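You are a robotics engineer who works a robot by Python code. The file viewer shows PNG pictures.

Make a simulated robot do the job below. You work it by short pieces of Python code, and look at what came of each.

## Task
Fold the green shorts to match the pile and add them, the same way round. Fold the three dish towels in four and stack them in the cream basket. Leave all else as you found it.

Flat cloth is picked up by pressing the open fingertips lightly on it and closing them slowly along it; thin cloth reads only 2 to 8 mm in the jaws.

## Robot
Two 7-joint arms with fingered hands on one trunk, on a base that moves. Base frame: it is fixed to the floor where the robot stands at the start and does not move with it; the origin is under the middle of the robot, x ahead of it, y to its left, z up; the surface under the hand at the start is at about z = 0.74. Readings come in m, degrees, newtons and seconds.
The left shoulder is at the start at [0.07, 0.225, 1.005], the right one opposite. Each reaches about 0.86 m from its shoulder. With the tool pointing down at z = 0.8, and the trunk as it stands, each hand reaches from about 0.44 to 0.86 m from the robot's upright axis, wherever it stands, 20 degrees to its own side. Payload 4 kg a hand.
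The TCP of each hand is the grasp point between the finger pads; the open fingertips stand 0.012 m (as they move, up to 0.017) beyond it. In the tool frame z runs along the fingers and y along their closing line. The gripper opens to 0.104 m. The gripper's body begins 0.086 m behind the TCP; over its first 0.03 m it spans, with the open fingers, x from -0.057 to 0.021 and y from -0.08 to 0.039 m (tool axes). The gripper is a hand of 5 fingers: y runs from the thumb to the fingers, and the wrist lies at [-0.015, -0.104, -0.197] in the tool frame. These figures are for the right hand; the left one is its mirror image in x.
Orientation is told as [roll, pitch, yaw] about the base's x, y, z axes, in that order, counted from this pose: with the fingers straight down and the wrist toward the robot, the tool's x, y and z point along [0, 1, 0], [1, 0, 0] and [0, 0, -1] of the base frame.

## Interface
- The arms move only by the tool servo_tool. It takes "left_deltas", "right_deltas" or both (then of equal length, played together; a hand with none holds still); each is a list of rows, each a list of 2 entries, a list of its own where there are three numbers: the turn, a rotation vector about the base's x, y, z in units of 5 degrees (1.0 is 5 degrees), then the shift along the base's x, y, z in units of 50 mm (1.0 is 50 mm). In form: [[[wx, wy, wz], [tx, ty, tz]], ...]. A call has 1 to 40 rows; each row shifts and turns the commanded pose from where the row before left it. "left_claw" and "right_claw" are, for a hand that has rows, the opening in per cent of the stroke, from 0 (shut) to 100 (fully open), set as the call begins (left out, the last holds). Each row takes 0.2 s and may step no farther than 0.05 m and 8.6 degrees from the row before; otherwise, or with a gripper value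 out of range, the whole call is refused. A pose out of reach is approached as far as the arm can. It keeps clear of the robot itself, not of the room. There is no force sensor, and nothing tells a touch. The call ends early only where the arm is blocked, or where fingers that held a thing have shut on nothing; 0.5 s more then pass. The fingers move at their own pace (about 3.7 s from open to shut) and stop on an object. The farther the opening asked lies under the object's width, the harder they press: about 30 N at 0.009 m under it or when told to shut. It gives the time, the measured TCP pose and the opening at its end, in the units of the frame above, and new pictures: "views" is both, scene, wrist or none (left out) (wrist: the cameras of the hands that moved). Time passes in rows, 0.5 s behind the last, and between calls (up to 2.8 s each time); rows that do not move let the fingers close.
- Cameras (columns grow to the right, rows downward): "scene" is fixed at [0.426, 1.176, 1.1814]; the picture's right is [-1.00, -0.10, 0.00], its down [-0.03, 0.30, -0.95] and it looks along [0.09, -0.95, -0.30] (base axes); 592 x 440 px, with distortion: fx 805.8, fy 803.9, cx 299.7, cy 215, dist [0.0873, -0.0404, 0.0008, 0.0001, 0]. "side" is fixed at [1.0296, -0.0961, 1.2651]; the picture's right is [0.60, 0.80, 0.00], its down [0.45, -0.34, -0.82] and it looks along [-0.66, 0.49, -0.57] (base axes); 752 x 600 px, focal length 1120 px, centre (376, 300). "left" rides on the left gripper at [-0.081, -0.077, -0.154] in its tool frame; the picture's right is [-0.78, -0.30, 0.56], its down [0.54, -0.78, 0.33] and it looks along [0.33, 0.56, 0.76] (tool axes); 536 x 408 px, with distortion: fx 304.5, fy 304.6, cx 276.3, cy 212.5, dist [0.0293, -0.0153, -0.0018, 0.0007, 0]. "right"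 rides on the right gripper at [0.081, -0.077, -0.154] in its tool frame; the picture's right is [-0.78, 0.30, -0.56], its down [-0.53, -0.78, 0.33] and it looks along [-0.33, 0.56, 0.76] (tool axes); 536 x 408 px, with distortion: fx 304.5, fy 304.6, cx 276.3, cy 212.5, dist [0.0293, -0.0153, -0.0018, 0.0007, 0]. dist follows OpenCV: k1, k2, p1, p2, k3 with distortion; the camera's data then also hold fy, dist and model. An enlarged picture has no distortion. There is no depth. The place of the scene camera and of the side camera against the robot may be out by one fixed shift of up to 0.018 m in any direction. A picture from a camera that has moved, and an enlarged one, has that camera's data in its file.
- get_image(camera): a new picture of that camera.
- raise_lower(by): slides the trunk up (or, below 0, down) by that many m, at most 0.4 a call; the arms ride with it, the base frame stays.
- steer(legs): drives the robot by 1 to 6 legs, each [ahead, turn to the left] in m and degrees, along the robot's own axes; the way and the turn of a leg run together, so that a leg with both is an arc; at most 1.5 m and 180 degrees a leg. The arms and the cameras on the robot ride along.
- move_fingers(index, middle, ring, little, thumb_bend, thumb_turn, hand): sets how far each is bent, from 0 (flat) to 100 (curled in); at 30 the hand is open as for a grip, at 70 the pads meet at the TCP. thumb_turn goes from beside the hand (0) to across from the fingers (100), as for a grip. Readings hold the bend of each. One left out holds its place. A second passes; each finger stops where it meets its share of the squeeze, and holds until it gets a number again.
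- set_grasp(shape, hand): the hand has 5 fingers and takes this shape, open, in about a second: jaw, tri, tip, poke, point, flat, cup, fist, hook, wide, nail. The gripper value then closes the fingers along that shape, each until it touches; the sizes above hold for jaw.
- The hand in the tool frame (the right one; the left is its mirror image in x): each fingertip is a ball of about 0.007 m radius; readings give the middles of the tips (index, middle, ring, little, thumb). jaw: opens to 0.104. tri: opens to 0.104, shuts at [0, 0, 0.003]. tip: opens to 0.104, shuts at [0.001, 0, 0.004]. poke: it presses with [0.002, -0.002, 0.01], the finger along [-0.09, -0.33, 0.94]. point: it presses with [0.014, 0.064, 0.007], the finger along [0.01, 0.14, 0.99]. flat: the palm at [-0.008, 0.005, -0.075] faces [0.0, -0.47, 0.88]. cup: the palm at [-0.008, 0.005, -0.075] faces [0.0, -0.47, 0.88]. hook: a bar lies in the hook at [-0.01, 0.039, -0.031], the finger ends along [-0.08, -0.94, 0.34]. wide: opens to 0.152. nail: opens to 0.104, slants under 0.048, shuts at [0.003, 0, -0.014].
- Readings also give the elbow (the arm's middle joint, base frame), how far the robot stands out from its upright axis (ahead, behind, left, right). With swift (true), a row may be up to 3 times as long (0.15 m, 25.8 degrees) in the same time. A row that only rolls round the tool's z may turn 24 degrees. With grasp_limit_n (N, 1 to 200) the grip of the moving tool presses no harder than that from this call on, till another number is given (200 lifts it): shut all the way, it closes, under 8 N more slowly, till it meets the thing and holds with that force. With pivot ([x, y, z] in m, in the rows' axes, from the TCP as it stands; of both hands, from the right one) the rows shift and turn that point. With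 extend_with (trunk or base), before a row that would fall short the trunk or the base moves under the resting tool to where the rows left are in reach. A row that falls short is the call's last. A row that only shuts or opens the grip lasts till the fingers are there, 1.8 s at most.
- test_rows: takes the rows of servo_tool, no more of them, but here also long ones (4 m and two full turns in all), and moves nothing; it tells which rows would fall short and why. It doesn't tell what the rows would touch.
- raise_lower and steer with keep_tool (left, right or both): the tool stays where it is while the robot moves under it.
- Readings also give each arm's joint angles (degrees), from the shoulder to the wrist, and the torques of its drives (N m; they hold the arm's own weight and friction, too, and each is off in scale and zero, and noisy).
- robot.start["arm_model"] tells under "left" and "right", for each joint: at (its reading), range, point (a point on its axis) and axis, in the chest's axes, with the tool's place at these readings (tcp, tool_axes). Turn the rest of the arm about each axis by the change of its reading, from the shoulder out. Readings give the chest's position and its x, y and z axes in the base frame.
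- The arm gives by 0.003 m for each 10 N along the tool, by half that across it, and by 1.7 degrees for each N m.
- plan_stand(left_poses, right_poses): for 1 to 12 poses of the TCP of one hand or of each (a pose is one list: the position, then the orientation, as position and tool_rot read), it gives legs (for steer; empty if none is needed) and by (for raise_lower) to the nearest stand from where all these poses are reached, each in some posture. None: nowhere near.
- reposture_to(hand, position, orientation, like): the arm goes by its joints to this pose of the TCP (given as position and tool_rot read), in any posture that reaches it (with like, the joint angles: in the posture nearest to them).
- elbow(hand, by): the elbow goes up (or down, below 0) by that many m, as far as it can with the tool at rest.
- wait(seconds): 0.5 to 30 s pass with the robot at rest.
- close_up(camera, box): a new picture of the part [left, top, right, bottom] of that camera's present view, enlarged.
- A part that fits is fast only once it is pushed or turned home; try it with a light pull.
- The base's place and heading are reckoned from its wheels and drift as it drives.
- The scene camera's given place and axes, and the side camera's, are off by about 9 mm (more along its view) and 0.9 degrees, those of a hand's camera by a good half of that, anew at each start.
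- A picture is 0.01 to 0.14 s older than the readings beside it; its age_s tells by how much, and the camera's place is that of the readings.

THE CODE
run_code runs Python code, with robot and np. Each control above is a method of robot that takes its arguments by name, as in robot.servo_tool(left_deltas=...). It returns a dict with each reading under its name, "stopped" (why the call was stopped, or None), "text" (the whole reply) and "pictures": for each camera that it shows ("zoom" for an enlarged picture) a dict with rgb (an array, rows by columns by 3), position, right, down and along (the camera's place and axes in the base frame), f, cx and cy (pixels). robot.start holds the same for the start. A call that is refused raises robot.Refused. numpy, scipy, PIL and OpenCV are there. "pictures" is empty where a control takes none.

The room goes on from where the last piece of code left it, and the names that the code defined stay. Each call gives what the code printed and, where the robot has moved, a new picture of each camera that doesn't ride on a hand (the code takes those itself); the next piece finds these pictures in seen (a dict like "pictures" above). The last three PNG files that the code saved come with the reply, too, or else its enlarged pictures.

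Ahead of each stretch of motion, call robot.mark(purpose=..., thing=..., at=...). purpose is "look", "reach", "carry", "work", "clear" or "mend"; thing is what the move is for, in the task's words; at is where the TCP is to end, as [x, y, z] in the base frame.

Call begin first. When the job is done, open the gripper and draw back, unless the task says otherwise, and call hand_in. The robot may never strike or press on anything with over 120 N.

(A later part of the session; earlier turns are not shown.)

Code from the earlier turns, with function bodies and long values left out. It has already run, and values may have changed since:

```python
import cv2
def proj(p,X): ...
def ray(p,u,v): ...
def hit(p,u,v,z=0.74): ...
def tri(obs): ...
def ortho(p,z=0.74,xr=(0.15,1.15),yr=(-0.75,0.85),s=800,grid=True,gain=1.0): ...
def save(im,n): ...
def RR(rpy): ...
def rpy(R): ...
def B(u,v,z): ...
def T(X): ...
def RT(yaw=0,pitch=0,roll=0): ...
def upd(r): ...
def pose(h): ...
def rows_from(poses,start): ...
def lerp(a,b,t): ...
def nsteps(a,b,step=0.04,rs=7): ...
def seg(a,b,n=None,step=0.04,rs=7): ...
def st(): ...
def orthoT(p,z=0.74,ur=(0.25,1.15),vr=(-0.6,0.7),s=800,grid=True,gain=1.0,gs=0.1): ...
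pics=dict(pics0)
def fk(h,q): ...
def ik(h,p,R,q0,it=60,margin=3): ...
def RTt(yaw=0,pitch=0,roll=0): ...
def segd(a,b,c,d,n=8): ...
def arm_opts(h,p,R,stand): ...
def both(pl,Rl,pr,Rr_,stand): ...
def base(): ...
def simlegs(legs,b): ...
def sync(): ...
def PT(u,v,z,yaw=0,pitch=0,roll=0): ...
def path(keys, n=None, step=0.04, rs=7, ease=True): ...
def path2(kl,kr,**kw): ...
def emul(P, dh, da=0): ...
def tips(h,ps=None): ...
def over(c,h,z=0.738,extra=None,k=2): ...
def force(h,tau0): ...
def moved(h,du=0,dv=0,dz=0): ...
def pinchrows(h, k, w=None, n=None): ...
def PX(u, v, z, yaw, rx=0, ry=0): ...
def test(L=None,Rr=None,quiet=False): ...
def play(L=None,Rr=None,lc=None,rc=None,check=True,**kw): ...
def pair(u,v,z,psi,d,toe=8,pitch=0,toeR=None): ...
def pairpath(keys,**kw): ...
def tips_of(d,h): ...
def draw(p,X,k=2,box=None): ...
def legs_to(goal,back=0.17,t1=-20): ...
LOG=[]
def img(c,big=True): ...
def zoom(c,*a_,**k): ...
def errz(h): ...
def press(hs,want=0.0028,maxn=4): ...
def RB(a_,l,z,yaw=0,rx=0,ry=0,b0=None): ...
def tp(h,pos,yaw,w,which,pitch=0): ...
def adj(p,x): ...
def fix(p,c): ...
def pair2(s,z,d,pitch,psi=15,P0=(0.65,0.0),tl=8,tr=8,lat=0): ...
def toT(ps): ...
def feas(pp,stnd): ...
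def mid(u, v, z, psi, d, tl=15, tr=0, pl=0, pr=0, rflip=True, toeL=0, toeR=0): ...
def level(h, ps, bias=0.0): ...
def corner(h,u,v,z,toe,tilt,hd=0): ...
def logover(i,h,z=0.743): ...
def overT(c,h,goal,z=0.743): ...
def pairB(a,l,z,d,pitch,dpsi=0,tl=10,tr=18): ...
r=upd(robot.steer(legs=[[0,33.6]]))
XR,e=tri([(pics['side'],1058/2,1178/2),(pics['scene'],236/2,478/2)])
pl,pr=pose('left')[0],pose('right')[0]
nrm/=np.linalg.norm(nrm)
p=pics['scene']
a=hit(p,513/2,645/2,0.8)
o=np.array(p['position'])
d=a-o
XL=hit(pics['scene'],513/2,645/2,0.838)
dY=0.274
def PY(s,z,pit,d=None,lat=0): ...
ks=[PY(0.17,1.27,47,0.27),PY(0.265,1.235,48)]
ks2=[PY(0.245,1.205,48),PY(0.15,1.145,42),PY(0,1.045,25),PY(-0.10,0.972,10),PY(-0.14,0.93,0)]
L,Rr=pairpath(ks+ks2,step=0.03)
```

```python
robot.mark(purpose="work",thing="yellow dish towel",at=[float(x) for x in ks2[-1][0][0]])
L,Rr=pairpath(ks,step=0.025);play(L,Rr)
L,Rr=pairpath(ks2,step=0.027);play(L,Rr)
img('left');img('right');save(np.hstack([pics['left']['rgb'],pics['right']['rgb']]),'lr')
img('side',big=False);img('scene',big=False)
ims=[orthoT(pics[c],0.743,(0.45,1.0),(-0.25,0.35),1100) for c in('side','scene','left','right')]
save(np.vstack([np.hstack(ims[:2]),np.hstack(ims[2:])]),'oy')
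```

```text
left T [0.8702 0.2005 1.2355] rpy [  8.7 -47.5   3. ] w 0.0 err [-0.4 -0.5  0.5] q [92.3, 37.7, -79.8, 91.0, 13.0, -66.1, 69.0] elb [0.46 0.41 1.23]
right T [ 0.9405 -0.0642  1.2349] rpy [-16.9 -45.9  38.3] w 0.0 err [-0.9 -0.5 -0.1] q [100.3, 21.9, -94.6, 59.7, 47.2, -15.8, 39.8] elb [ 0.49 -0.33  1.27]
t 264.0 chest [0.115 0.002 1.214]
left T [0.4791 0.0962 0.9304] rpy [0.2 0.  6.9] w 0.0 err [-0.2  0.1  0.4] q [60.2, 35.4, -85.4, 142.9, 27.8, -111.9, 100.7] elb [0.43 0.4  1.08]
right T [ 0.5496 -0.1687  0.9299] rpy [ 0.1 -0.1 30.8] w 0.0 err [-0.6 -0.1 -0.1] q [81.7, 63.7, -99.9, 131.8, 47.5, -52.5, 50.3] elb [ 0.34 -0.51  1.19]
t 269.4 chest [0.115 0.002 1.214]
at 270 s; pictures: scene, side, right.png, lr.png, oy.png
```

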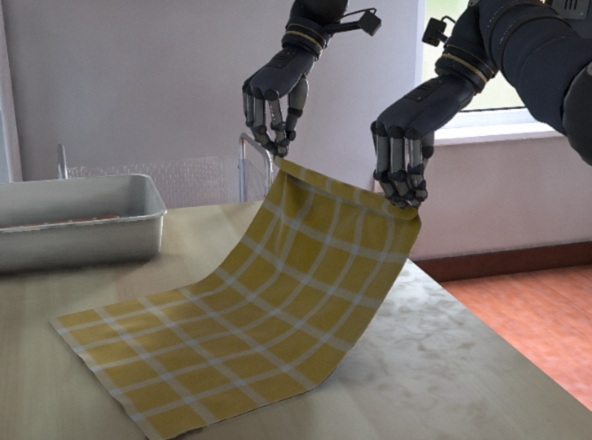

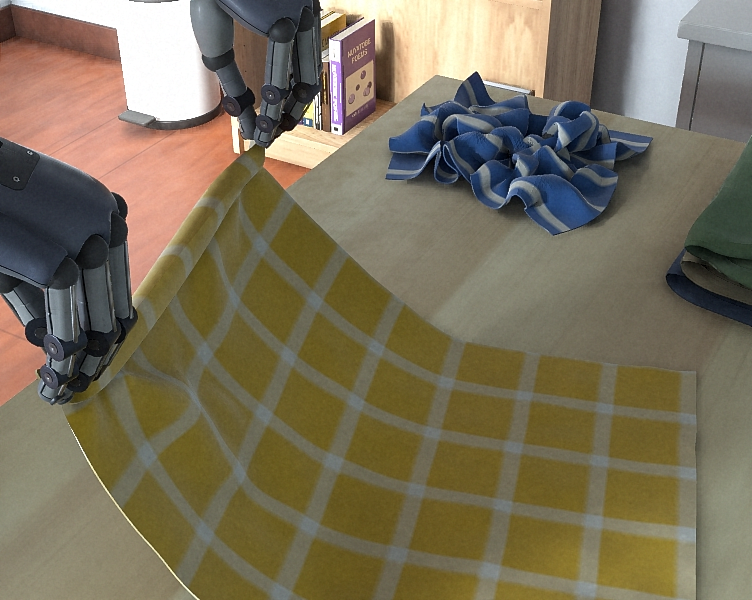

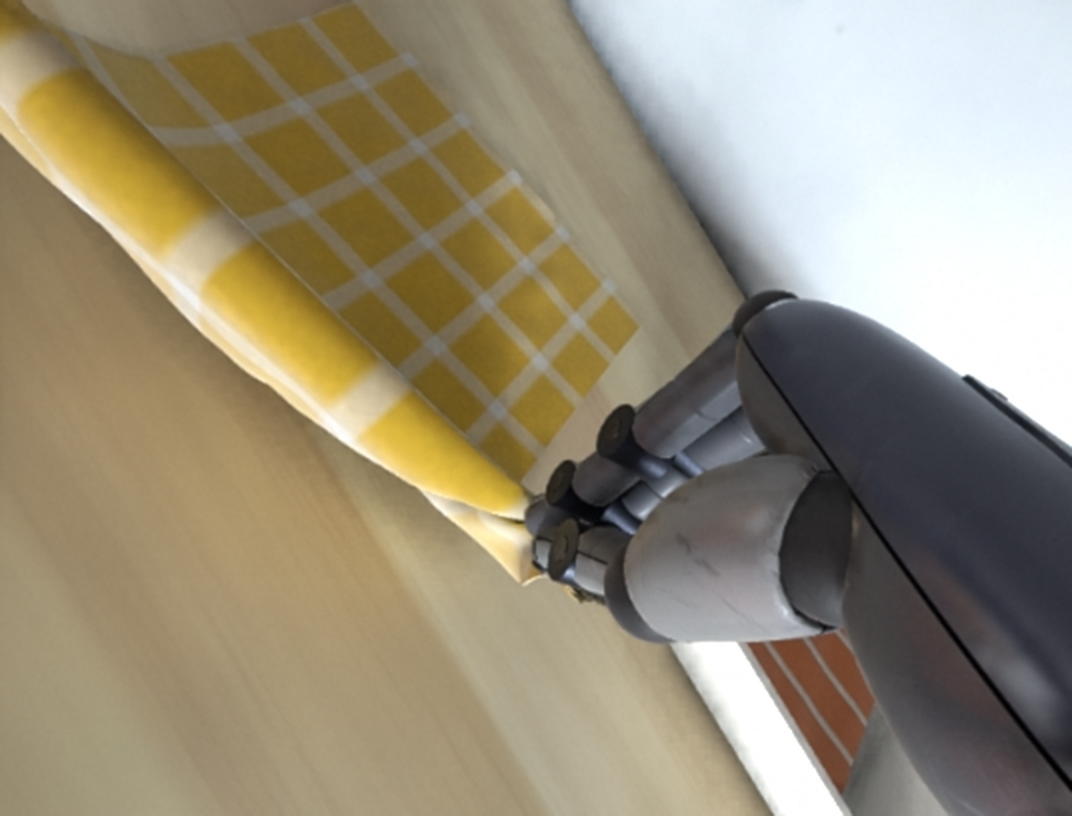

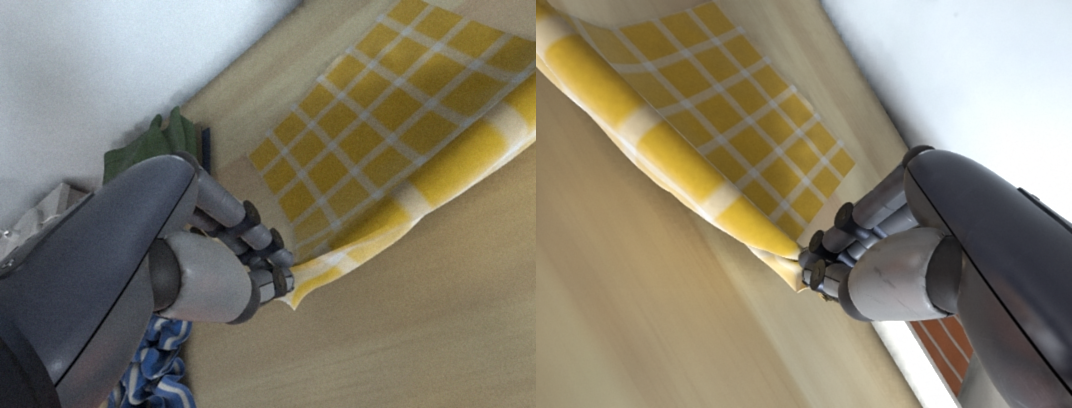

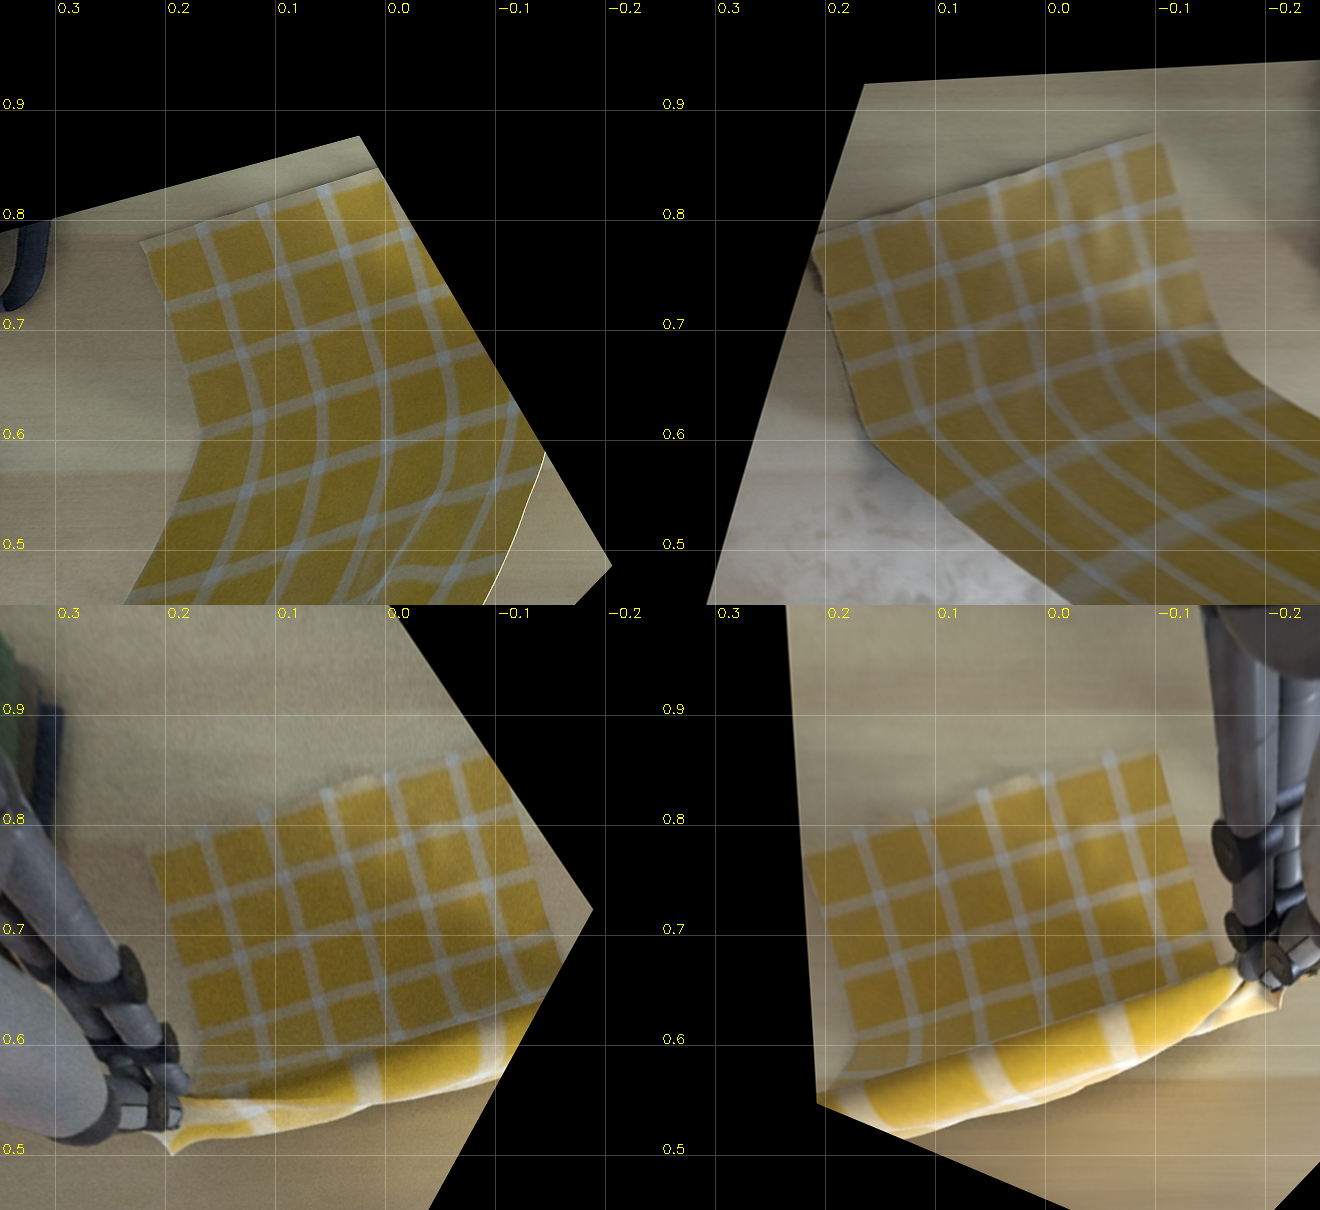

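```python
zoom('scene',[255,120,455,270],'z1')
save(np.vstack([np.hstack([LOG[37][1]['rgb'],LOG[41][1]['rgb']]),np.hstack([cv2.resize(LOG[38][1]['rgb'],(592,440)),cv2.resize(LOG[39][1]['rgb'],(592,440))])]),'z2')
zoom('side',[0,100,400,420],'z3');
```

```text
at 270 s; pictures: z1.png, z2.png, z3.png
```

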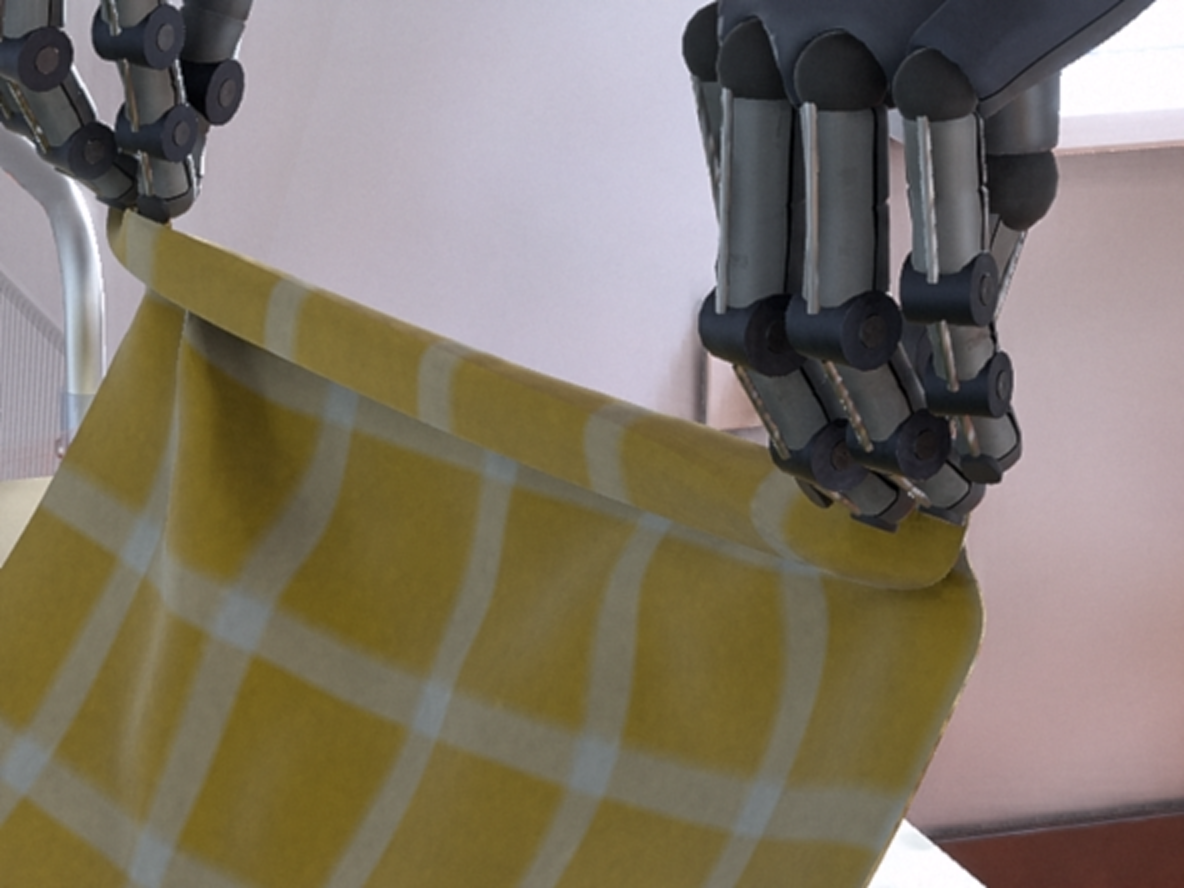

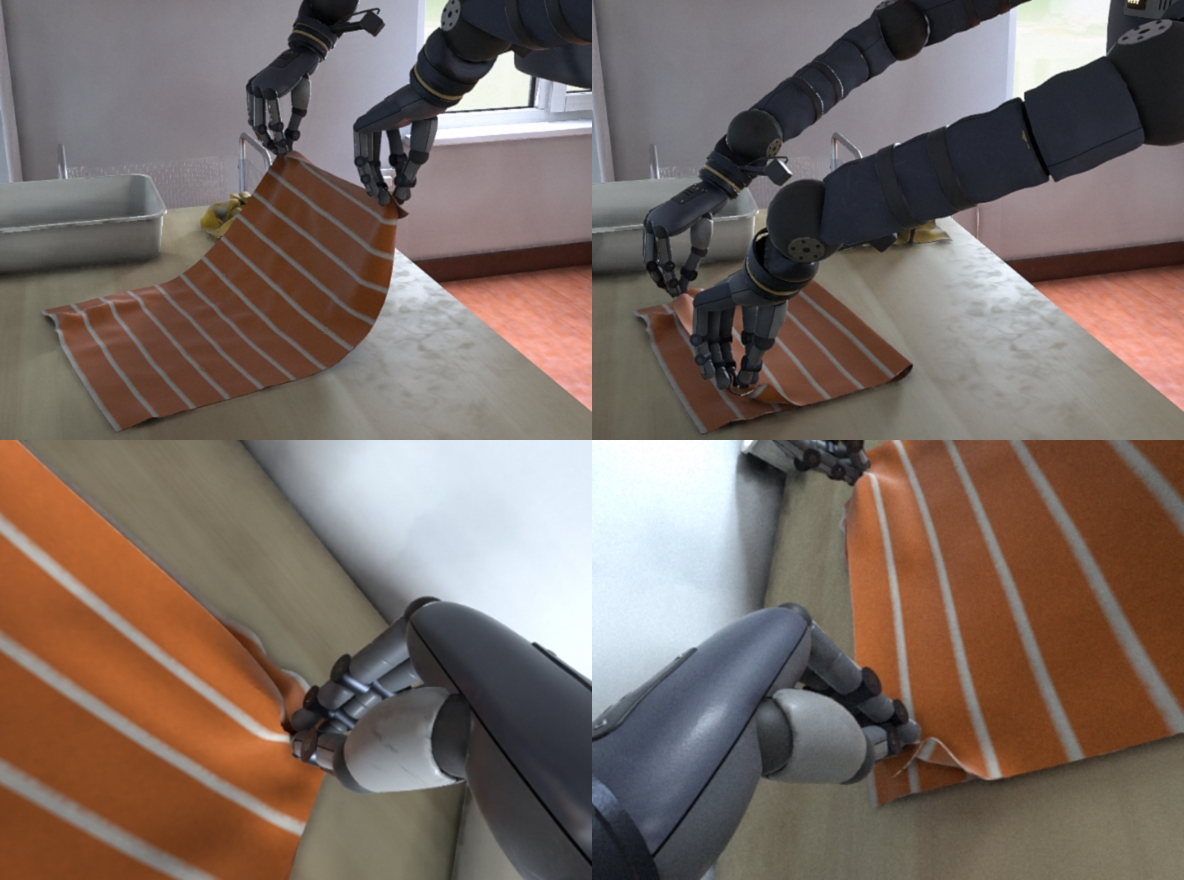

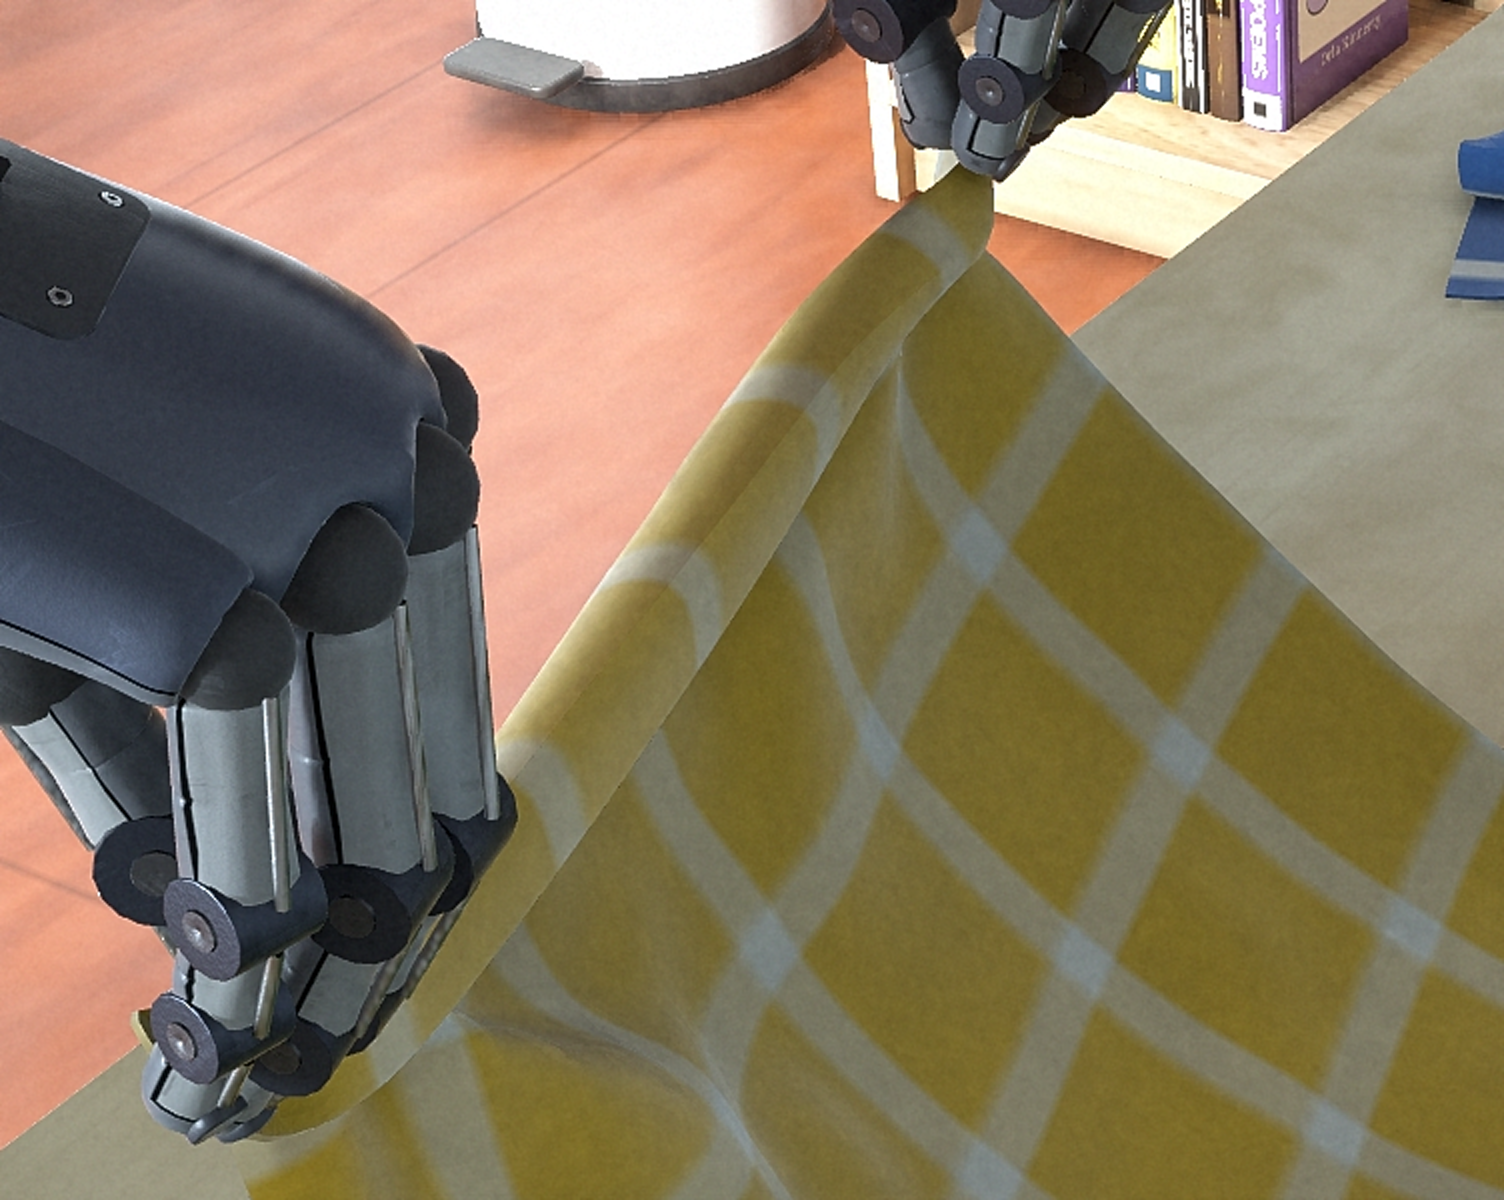

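```python
FE=(0.8325,0.057);psiY=16.5
def PF(s,z,d,pit=0,lat=0,tr=16): return pair2(s,z,d,pit,psi=psiY,P0=FE,tl=8,tr=tr,lat=lat)
ks=[PF(-0.27,0.905,0.27),PF(-0.17,0.875,0.266,lat=0),PF(-0.09,0.832,0.264,5),PF(-0.045,0.805,0.262,10)]
robot.mark(purpose="work",thing="yellow dish towel",at=[float(x) for x in PF(-0.023,0.76,0.27)[0][0]])
L,Rr=pairpath(ks,step=0.028);play(L,Rr)
img('left');img('right');zoom('scene',[0,220,340,440],'z1');
```

```text
left T [0.7522 0.1698 0.8044] rpy [ 1.5 -9.8  8.3] w 0.0 err [ 0.1 -0.1 -0.6] q [59.2, 34.6, -86.6, 86.7, 16.2, -61.8, 82.6] elb [0.43 0.39 1.07]
right T [ 0.8264 -0.0815  0.8052] rpy [-2.6 -9.7 32.7] w 0.0 err [-0.1 -0.1  0.2] q [70.9, 19.6, -100.0, 55.5, 66.5, -20.9, 18.3] elb [ 0.48 -0.32  1.11]
t 273.2 chest [0.114 0.002 1.215]
at 273 s; pictures: scene, side, left.png, right.png, z1.png
```

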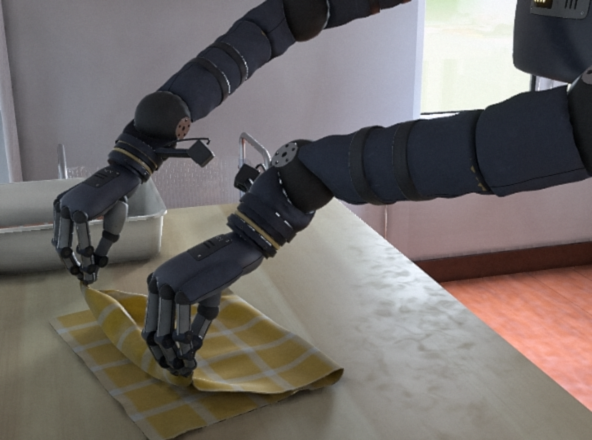

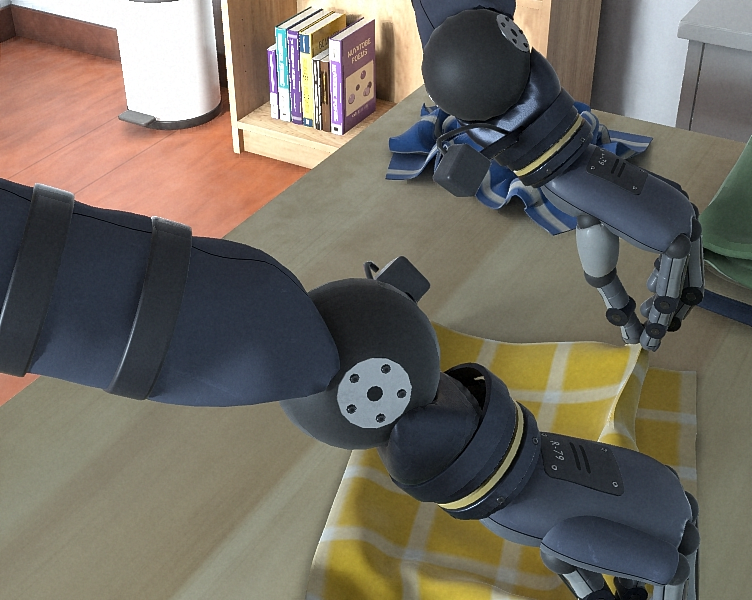

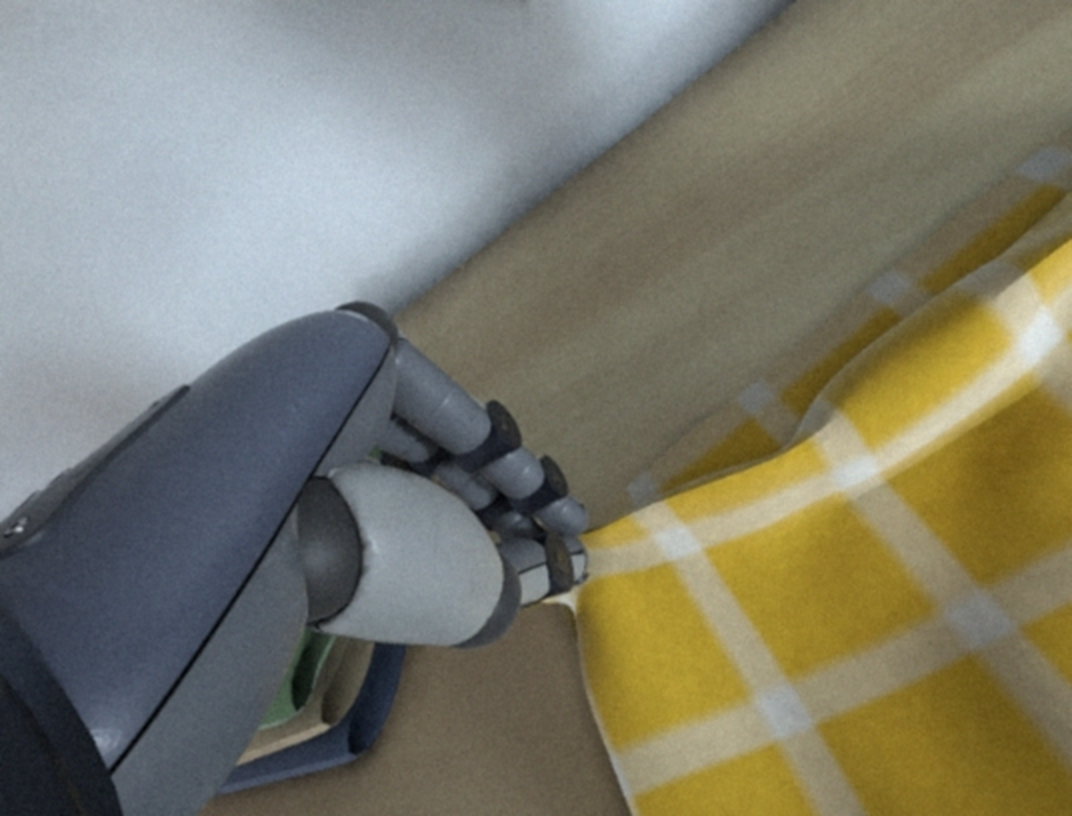

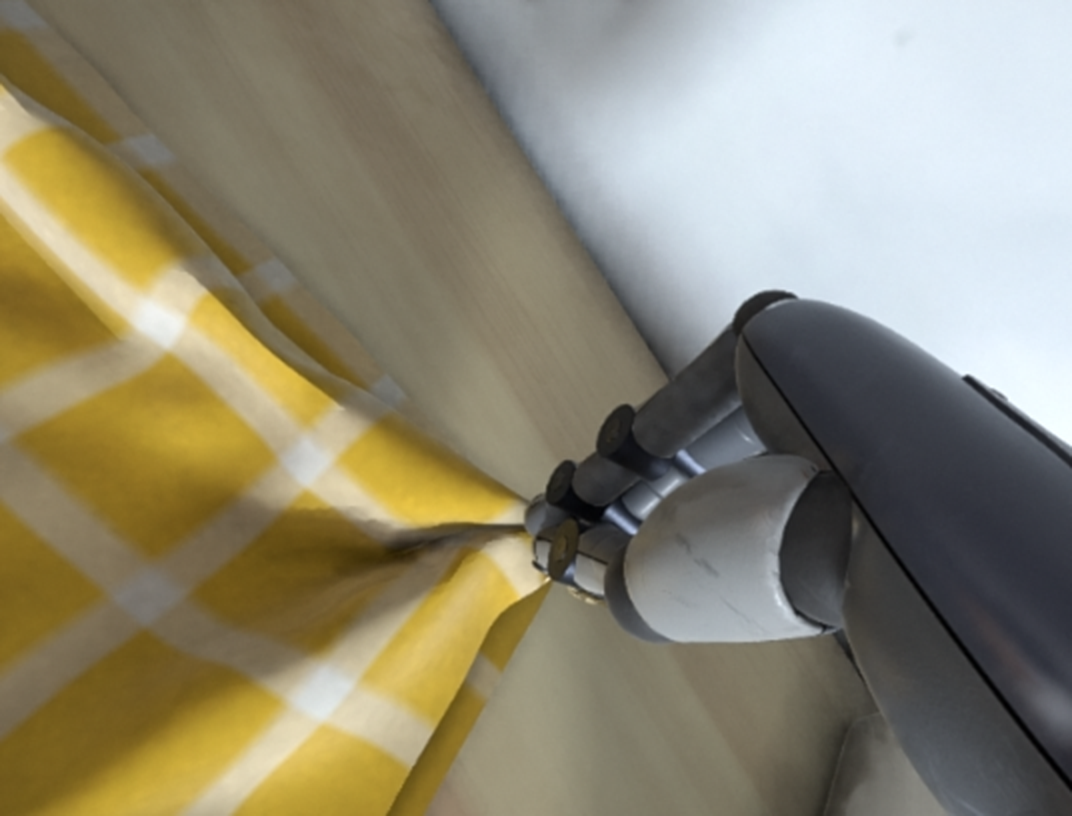

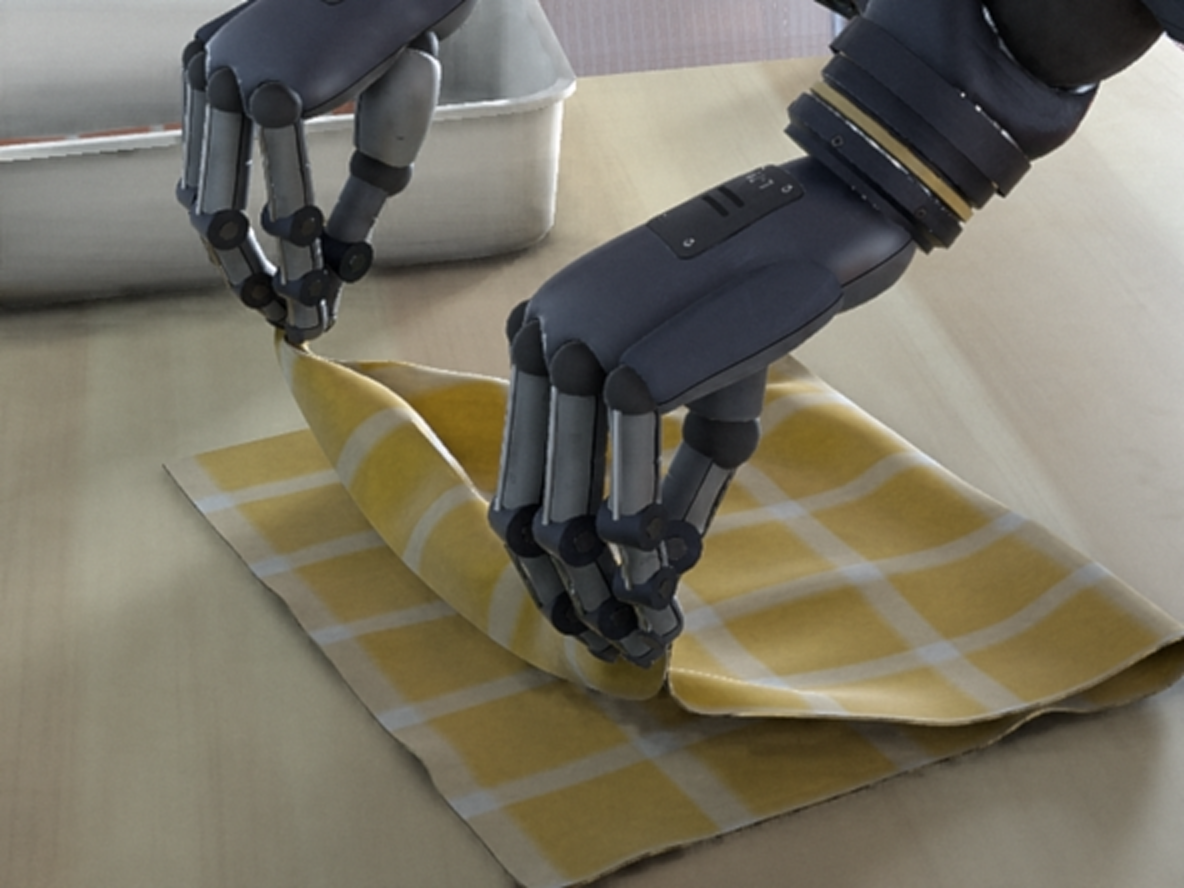

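```python
z1=zoom('scene',[0,220,340,440],'z1')
def SL(X,psi=psiY,P0=FE):
    q=T(X);c,s=np.cos(np.radians(psi)),np.sin(np.radians(psi));d=q[:2]-np.array(P0)
    return np.array([d[0]*c+d[1]*s,-d[0]*s+d[1]*c,q[2]]).round(4)
print('bottom',[SL(hit(z1,a,b,0.743)) for a,b in[(163,466),(195,507),(252,567),(315,638),(385,724),(457,812)]])
print('bottom r',[SL(hit(pics['right'],a/2,b/2,0.743)) for a,b in[(392,388),(278,268),(160,143),(25,5)]])
print('bottom l',[SL(hit(pics['left'],a/2,b/2,0.743)) for a,b in[(637,485),(752,388),(885,278),(1037,153)]])
for nm,obs in [('s2 hem',[(z1,408,565),(pics['right'],236/2,283/2)]),('s1 hem',[(z1,340,480),(pics['right'],375/2,412/2)]),('s1 x',[(z1,405,412),(pics['right'],305/2,460/2)]),('s2 x',[(z1,470,490),(pics['right'],157/2,322/2)])]:
    X,e=tri(obs);print(nm,SL(X),e)
for nm,obs in [('s3 x',[(pics['left'],1040/2,333/2),(pics['right'],0/2,165/2)])]:
    X,e=tri(obs);print(nm,SL(X),e)
```

```text
bottom [array([ 0.003, -0.163,  0.743]), array([ 0.0035, -0.123 ,  0.743 ]), array([ 0.0012, -0.0668,  0.743 ]), array([-0.   , -0.007,  0.743]), array([3.00e-04, 5.70e-02, 7.43e-01]), array([4.000e-04, 1.155e-01, 7.430e-01])]
bottom r [array([-0.0023, -0.0591,  0.743 ]), array([-0.0013,  0.0032,  0.743 ]), array([-2.00e-04,  6.23e-02,  7.43e-01]), array([-0.0009,  0.1228,  0.743 ])]
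bottom l [array([-0.0019,  0.1171,  0.743 ]), array([-2.00e-04,  5.68e-02,  7.43e-01]), array([ 0.0008, -0.0038,  0.743 ]), array([ 0.0015, -0.0637,  0.743 ])]
s2 hem [-0.0328 -0.003   0.7612] [0.0014, 0.0014]
s1 hem [-0.0328 -0.0643  0.7666] [0.0021, 0.0021]
s1 x [-0.0652 -0.066   0.7806] [0.0094, 0.0094]
s2 x [-0.0649 -0.0113  0.7749] [0.0073, 0.0073]
s3 x [-0.0941  0.0141  0.8169] [0.0019, 0.0019]
at 273 s; pictures: z1.png
```

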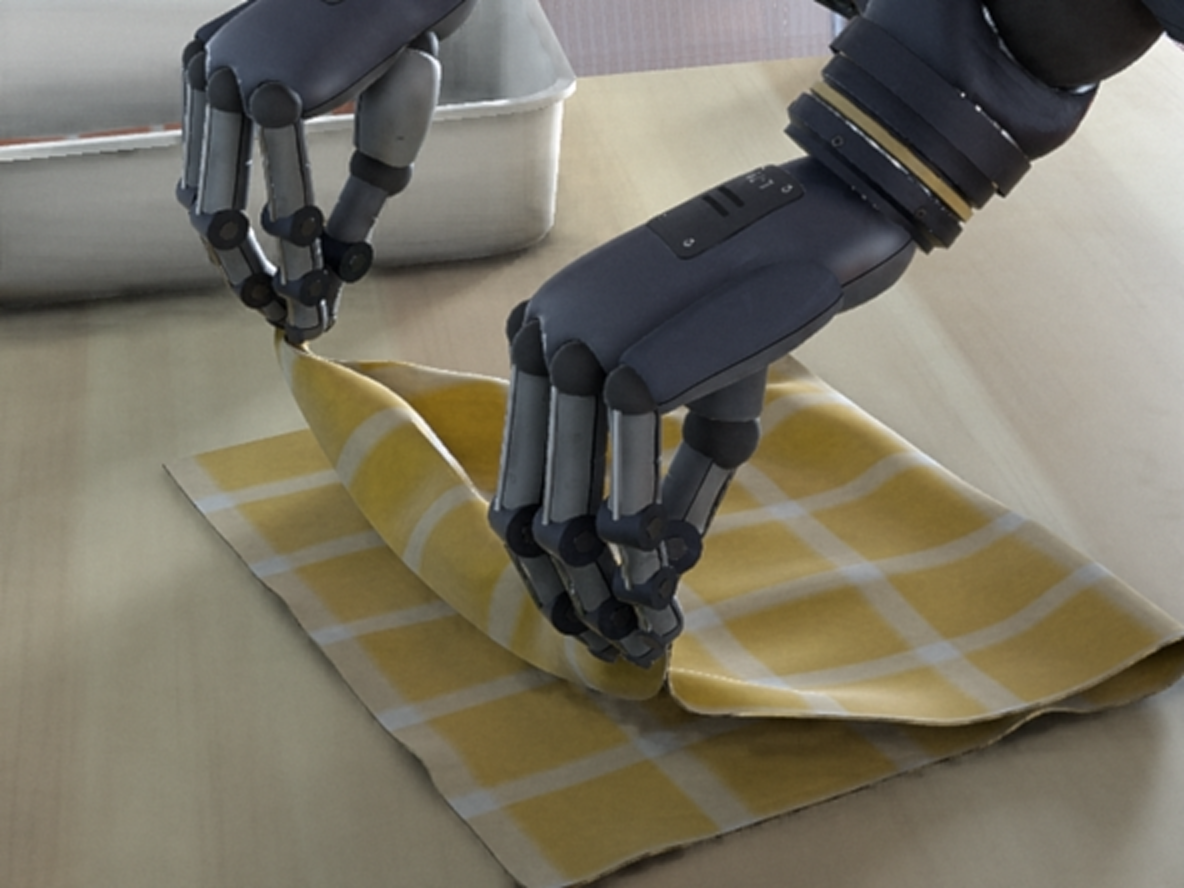

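```python
ks=[PF(-0.027,0.795,0.264,8),PF(-0.022,0.776,0.266,4),PF(-0.023,0.761,0.269,0)]
L,Rr=pairpath(ks,step=0.012);play(L,Rr)
img('left');img('right');zoom('scene',[0,220,340,440],'z1');
```

```text
right hand would fall short: row 6 (row 6: the arm is stretched; short by 0.004 m and 1.0 degrees; the last pose is in reach with the trunk moved by -0.05 m; with extend_with the robot looks for a place from which the rows are in reach)
Traceback (most recent call last):
  File "code106", line 2, in <module>
    L,Rr=pairpath(ks,step=0.012);play(L,Rr)
                                 ~~~~^^^^^^
  File "code31", line 12, in play
    if check and not test(L,Rr,True): raise RuntimeError('would fall short; nothing moved')
                                      ^^^^^^^^^^^^^^^^^^^^^^^^^^^^^^^^^^^^^^^^^^^^^^^^^^^^^
RuntimeError: would fall short; nothing moved
at 273 s; pictures: scene, side
```

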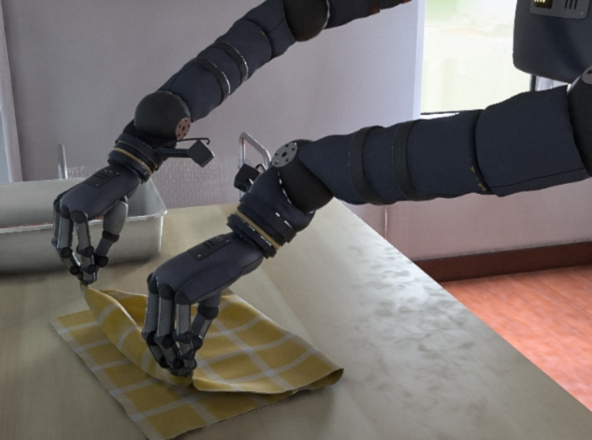

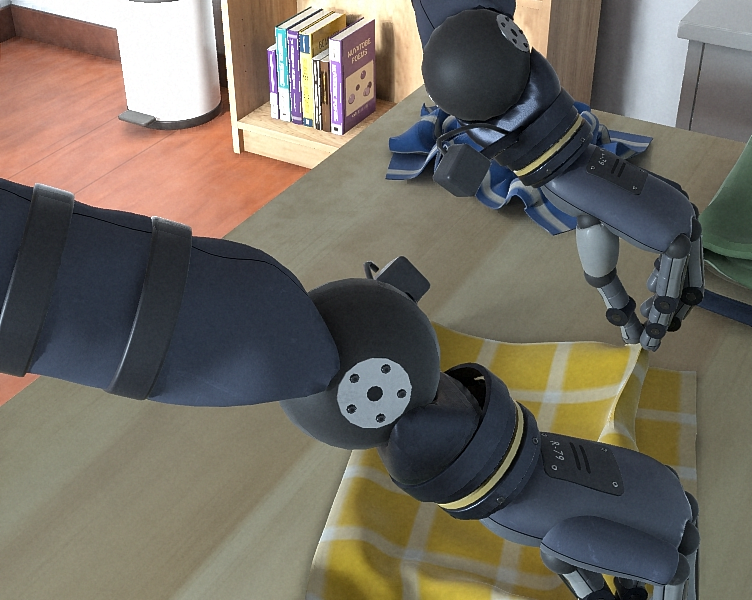

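```python
ks=[PF(-0.027,0.795,0.264,9,tr=14),PF(-0.022,0.776,0.266,7,tr=12),PF(-0.023,0.763,0.269,6,tr=10)]
L,Rr=pairpath(ks,step=0.012);play(L,Rr)
img('left');img('right');zoom('scene',[0,220,340,440],'z1');
```

```text
left T [0.773  0.1805 0.7653] rpy [ 0.8 -6.3  8.4] w 0.0 err [0.8 1.1 2.3] q [57.6, 30.9, -85.9, 74.6, 20.3, -53.6, 78.1] elb [0.44 0.38 1.06]
right T [ 0.8487 -0.0786  0.7632] rpy [-1.2 -5.9 26.4] w 0.0 err [ 0.1 -0.1  0.2] q [66.2, 7.7, -96.0, 32.4, 81.6, -22.4, 2.0] elb [ 0.48 -0.25  1.08]
t 275.6 chest [0.114 0.002 1.215]
at 276 s; pictures: scene, side, left.png, right.png, z1.png
```

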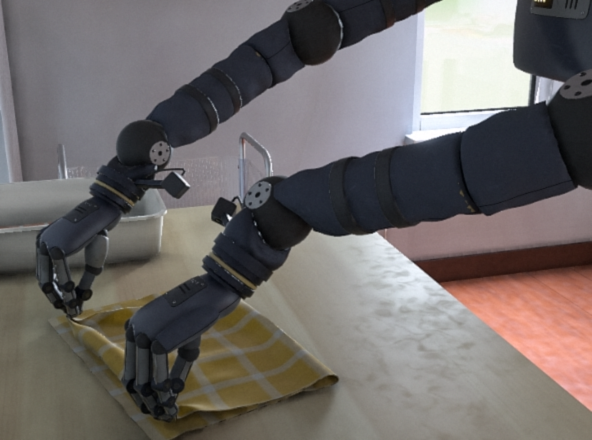

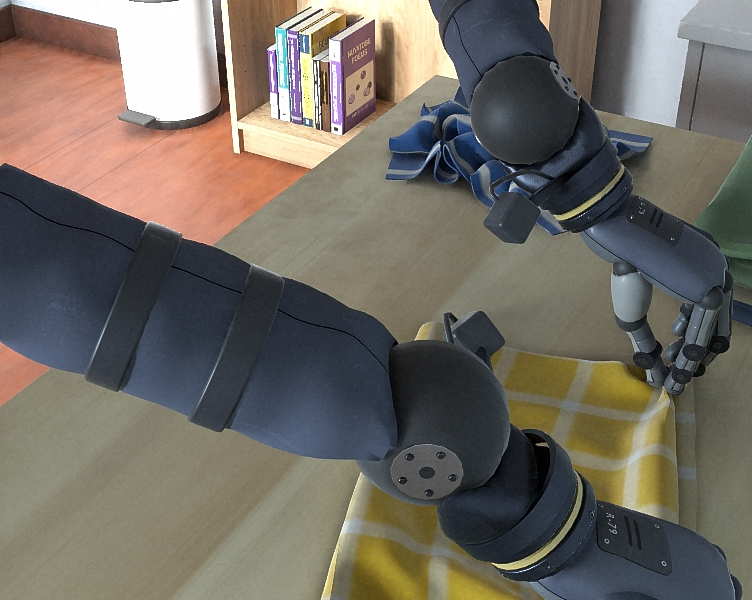

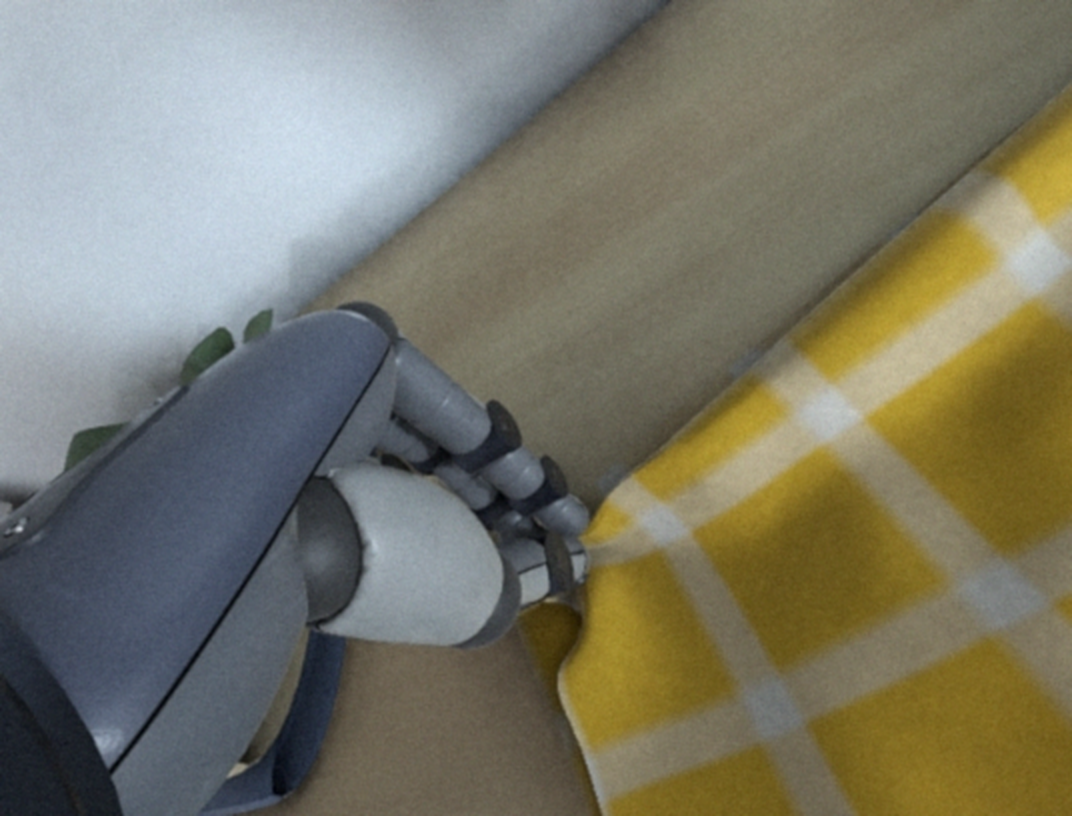

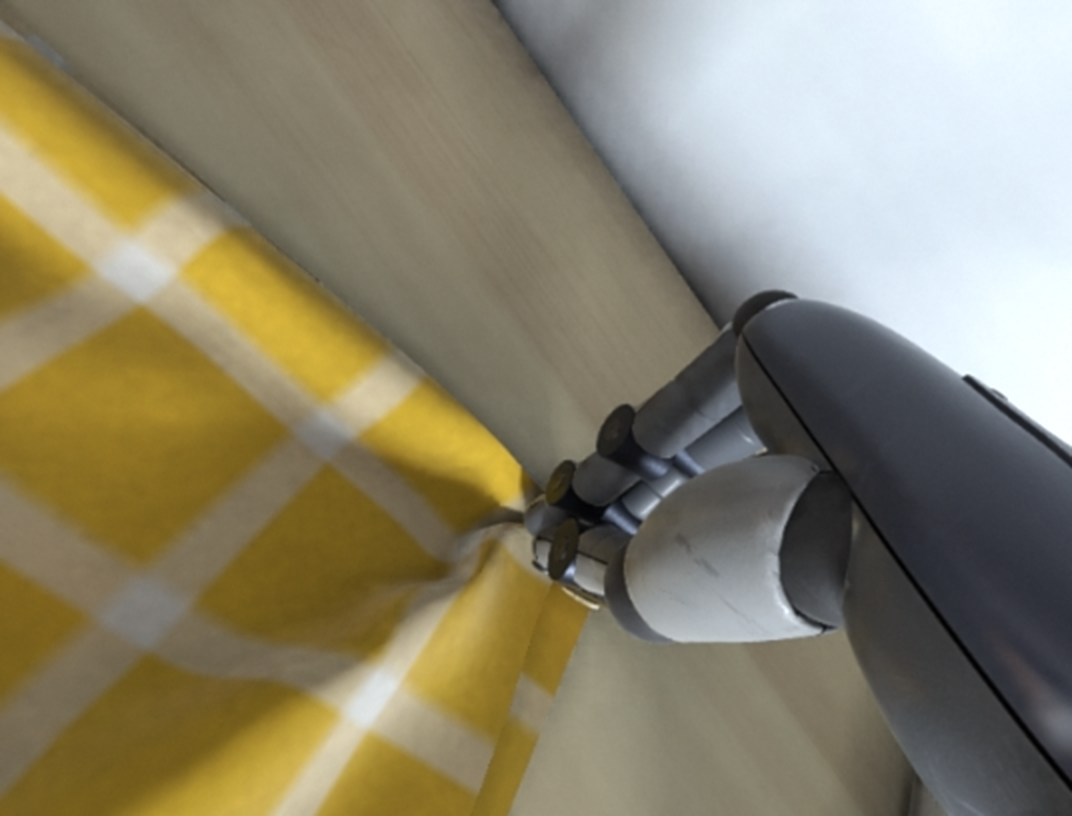

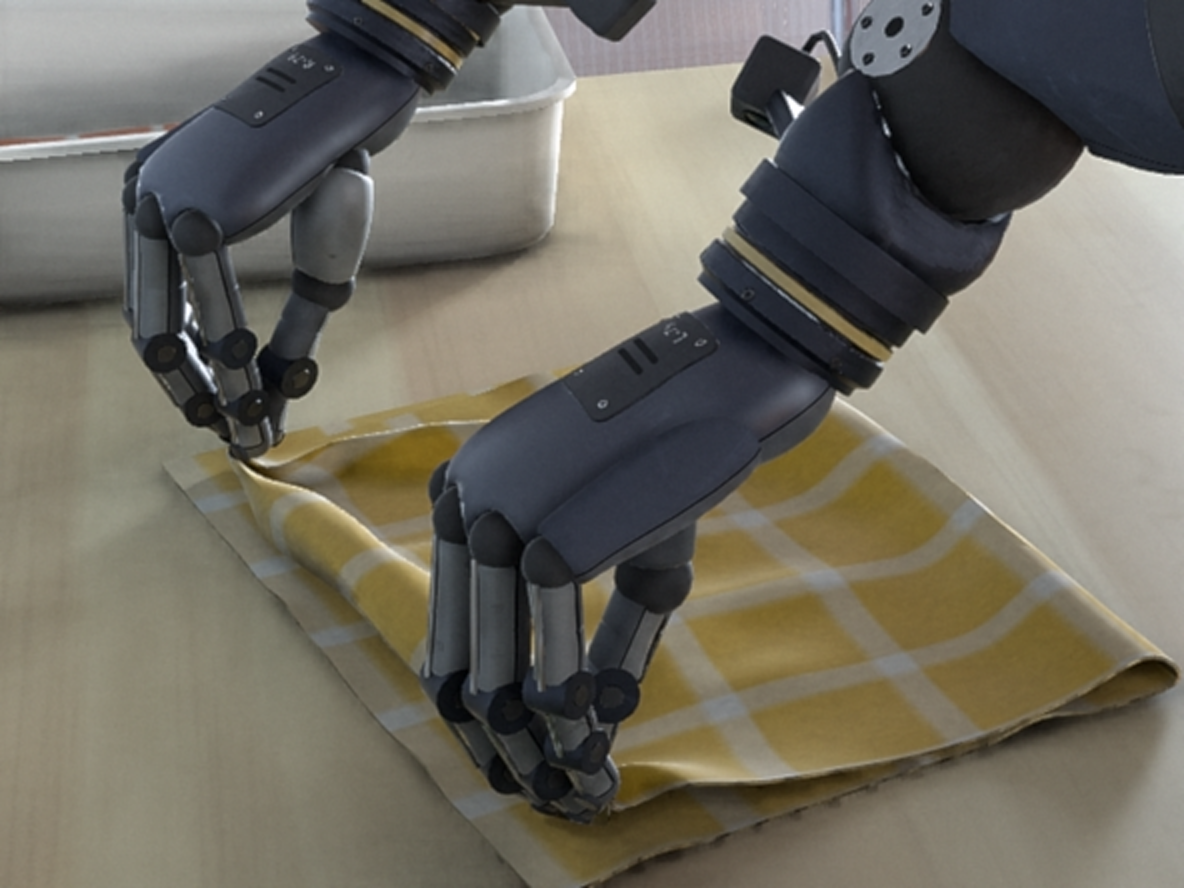

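```python
z2=zoom('side',[600,340,752,560],'z2')
z3=zoom('scene',[40,290,200,440],'z3');
```

```text
at 276 s; pictures: z2.png, z3.png
```

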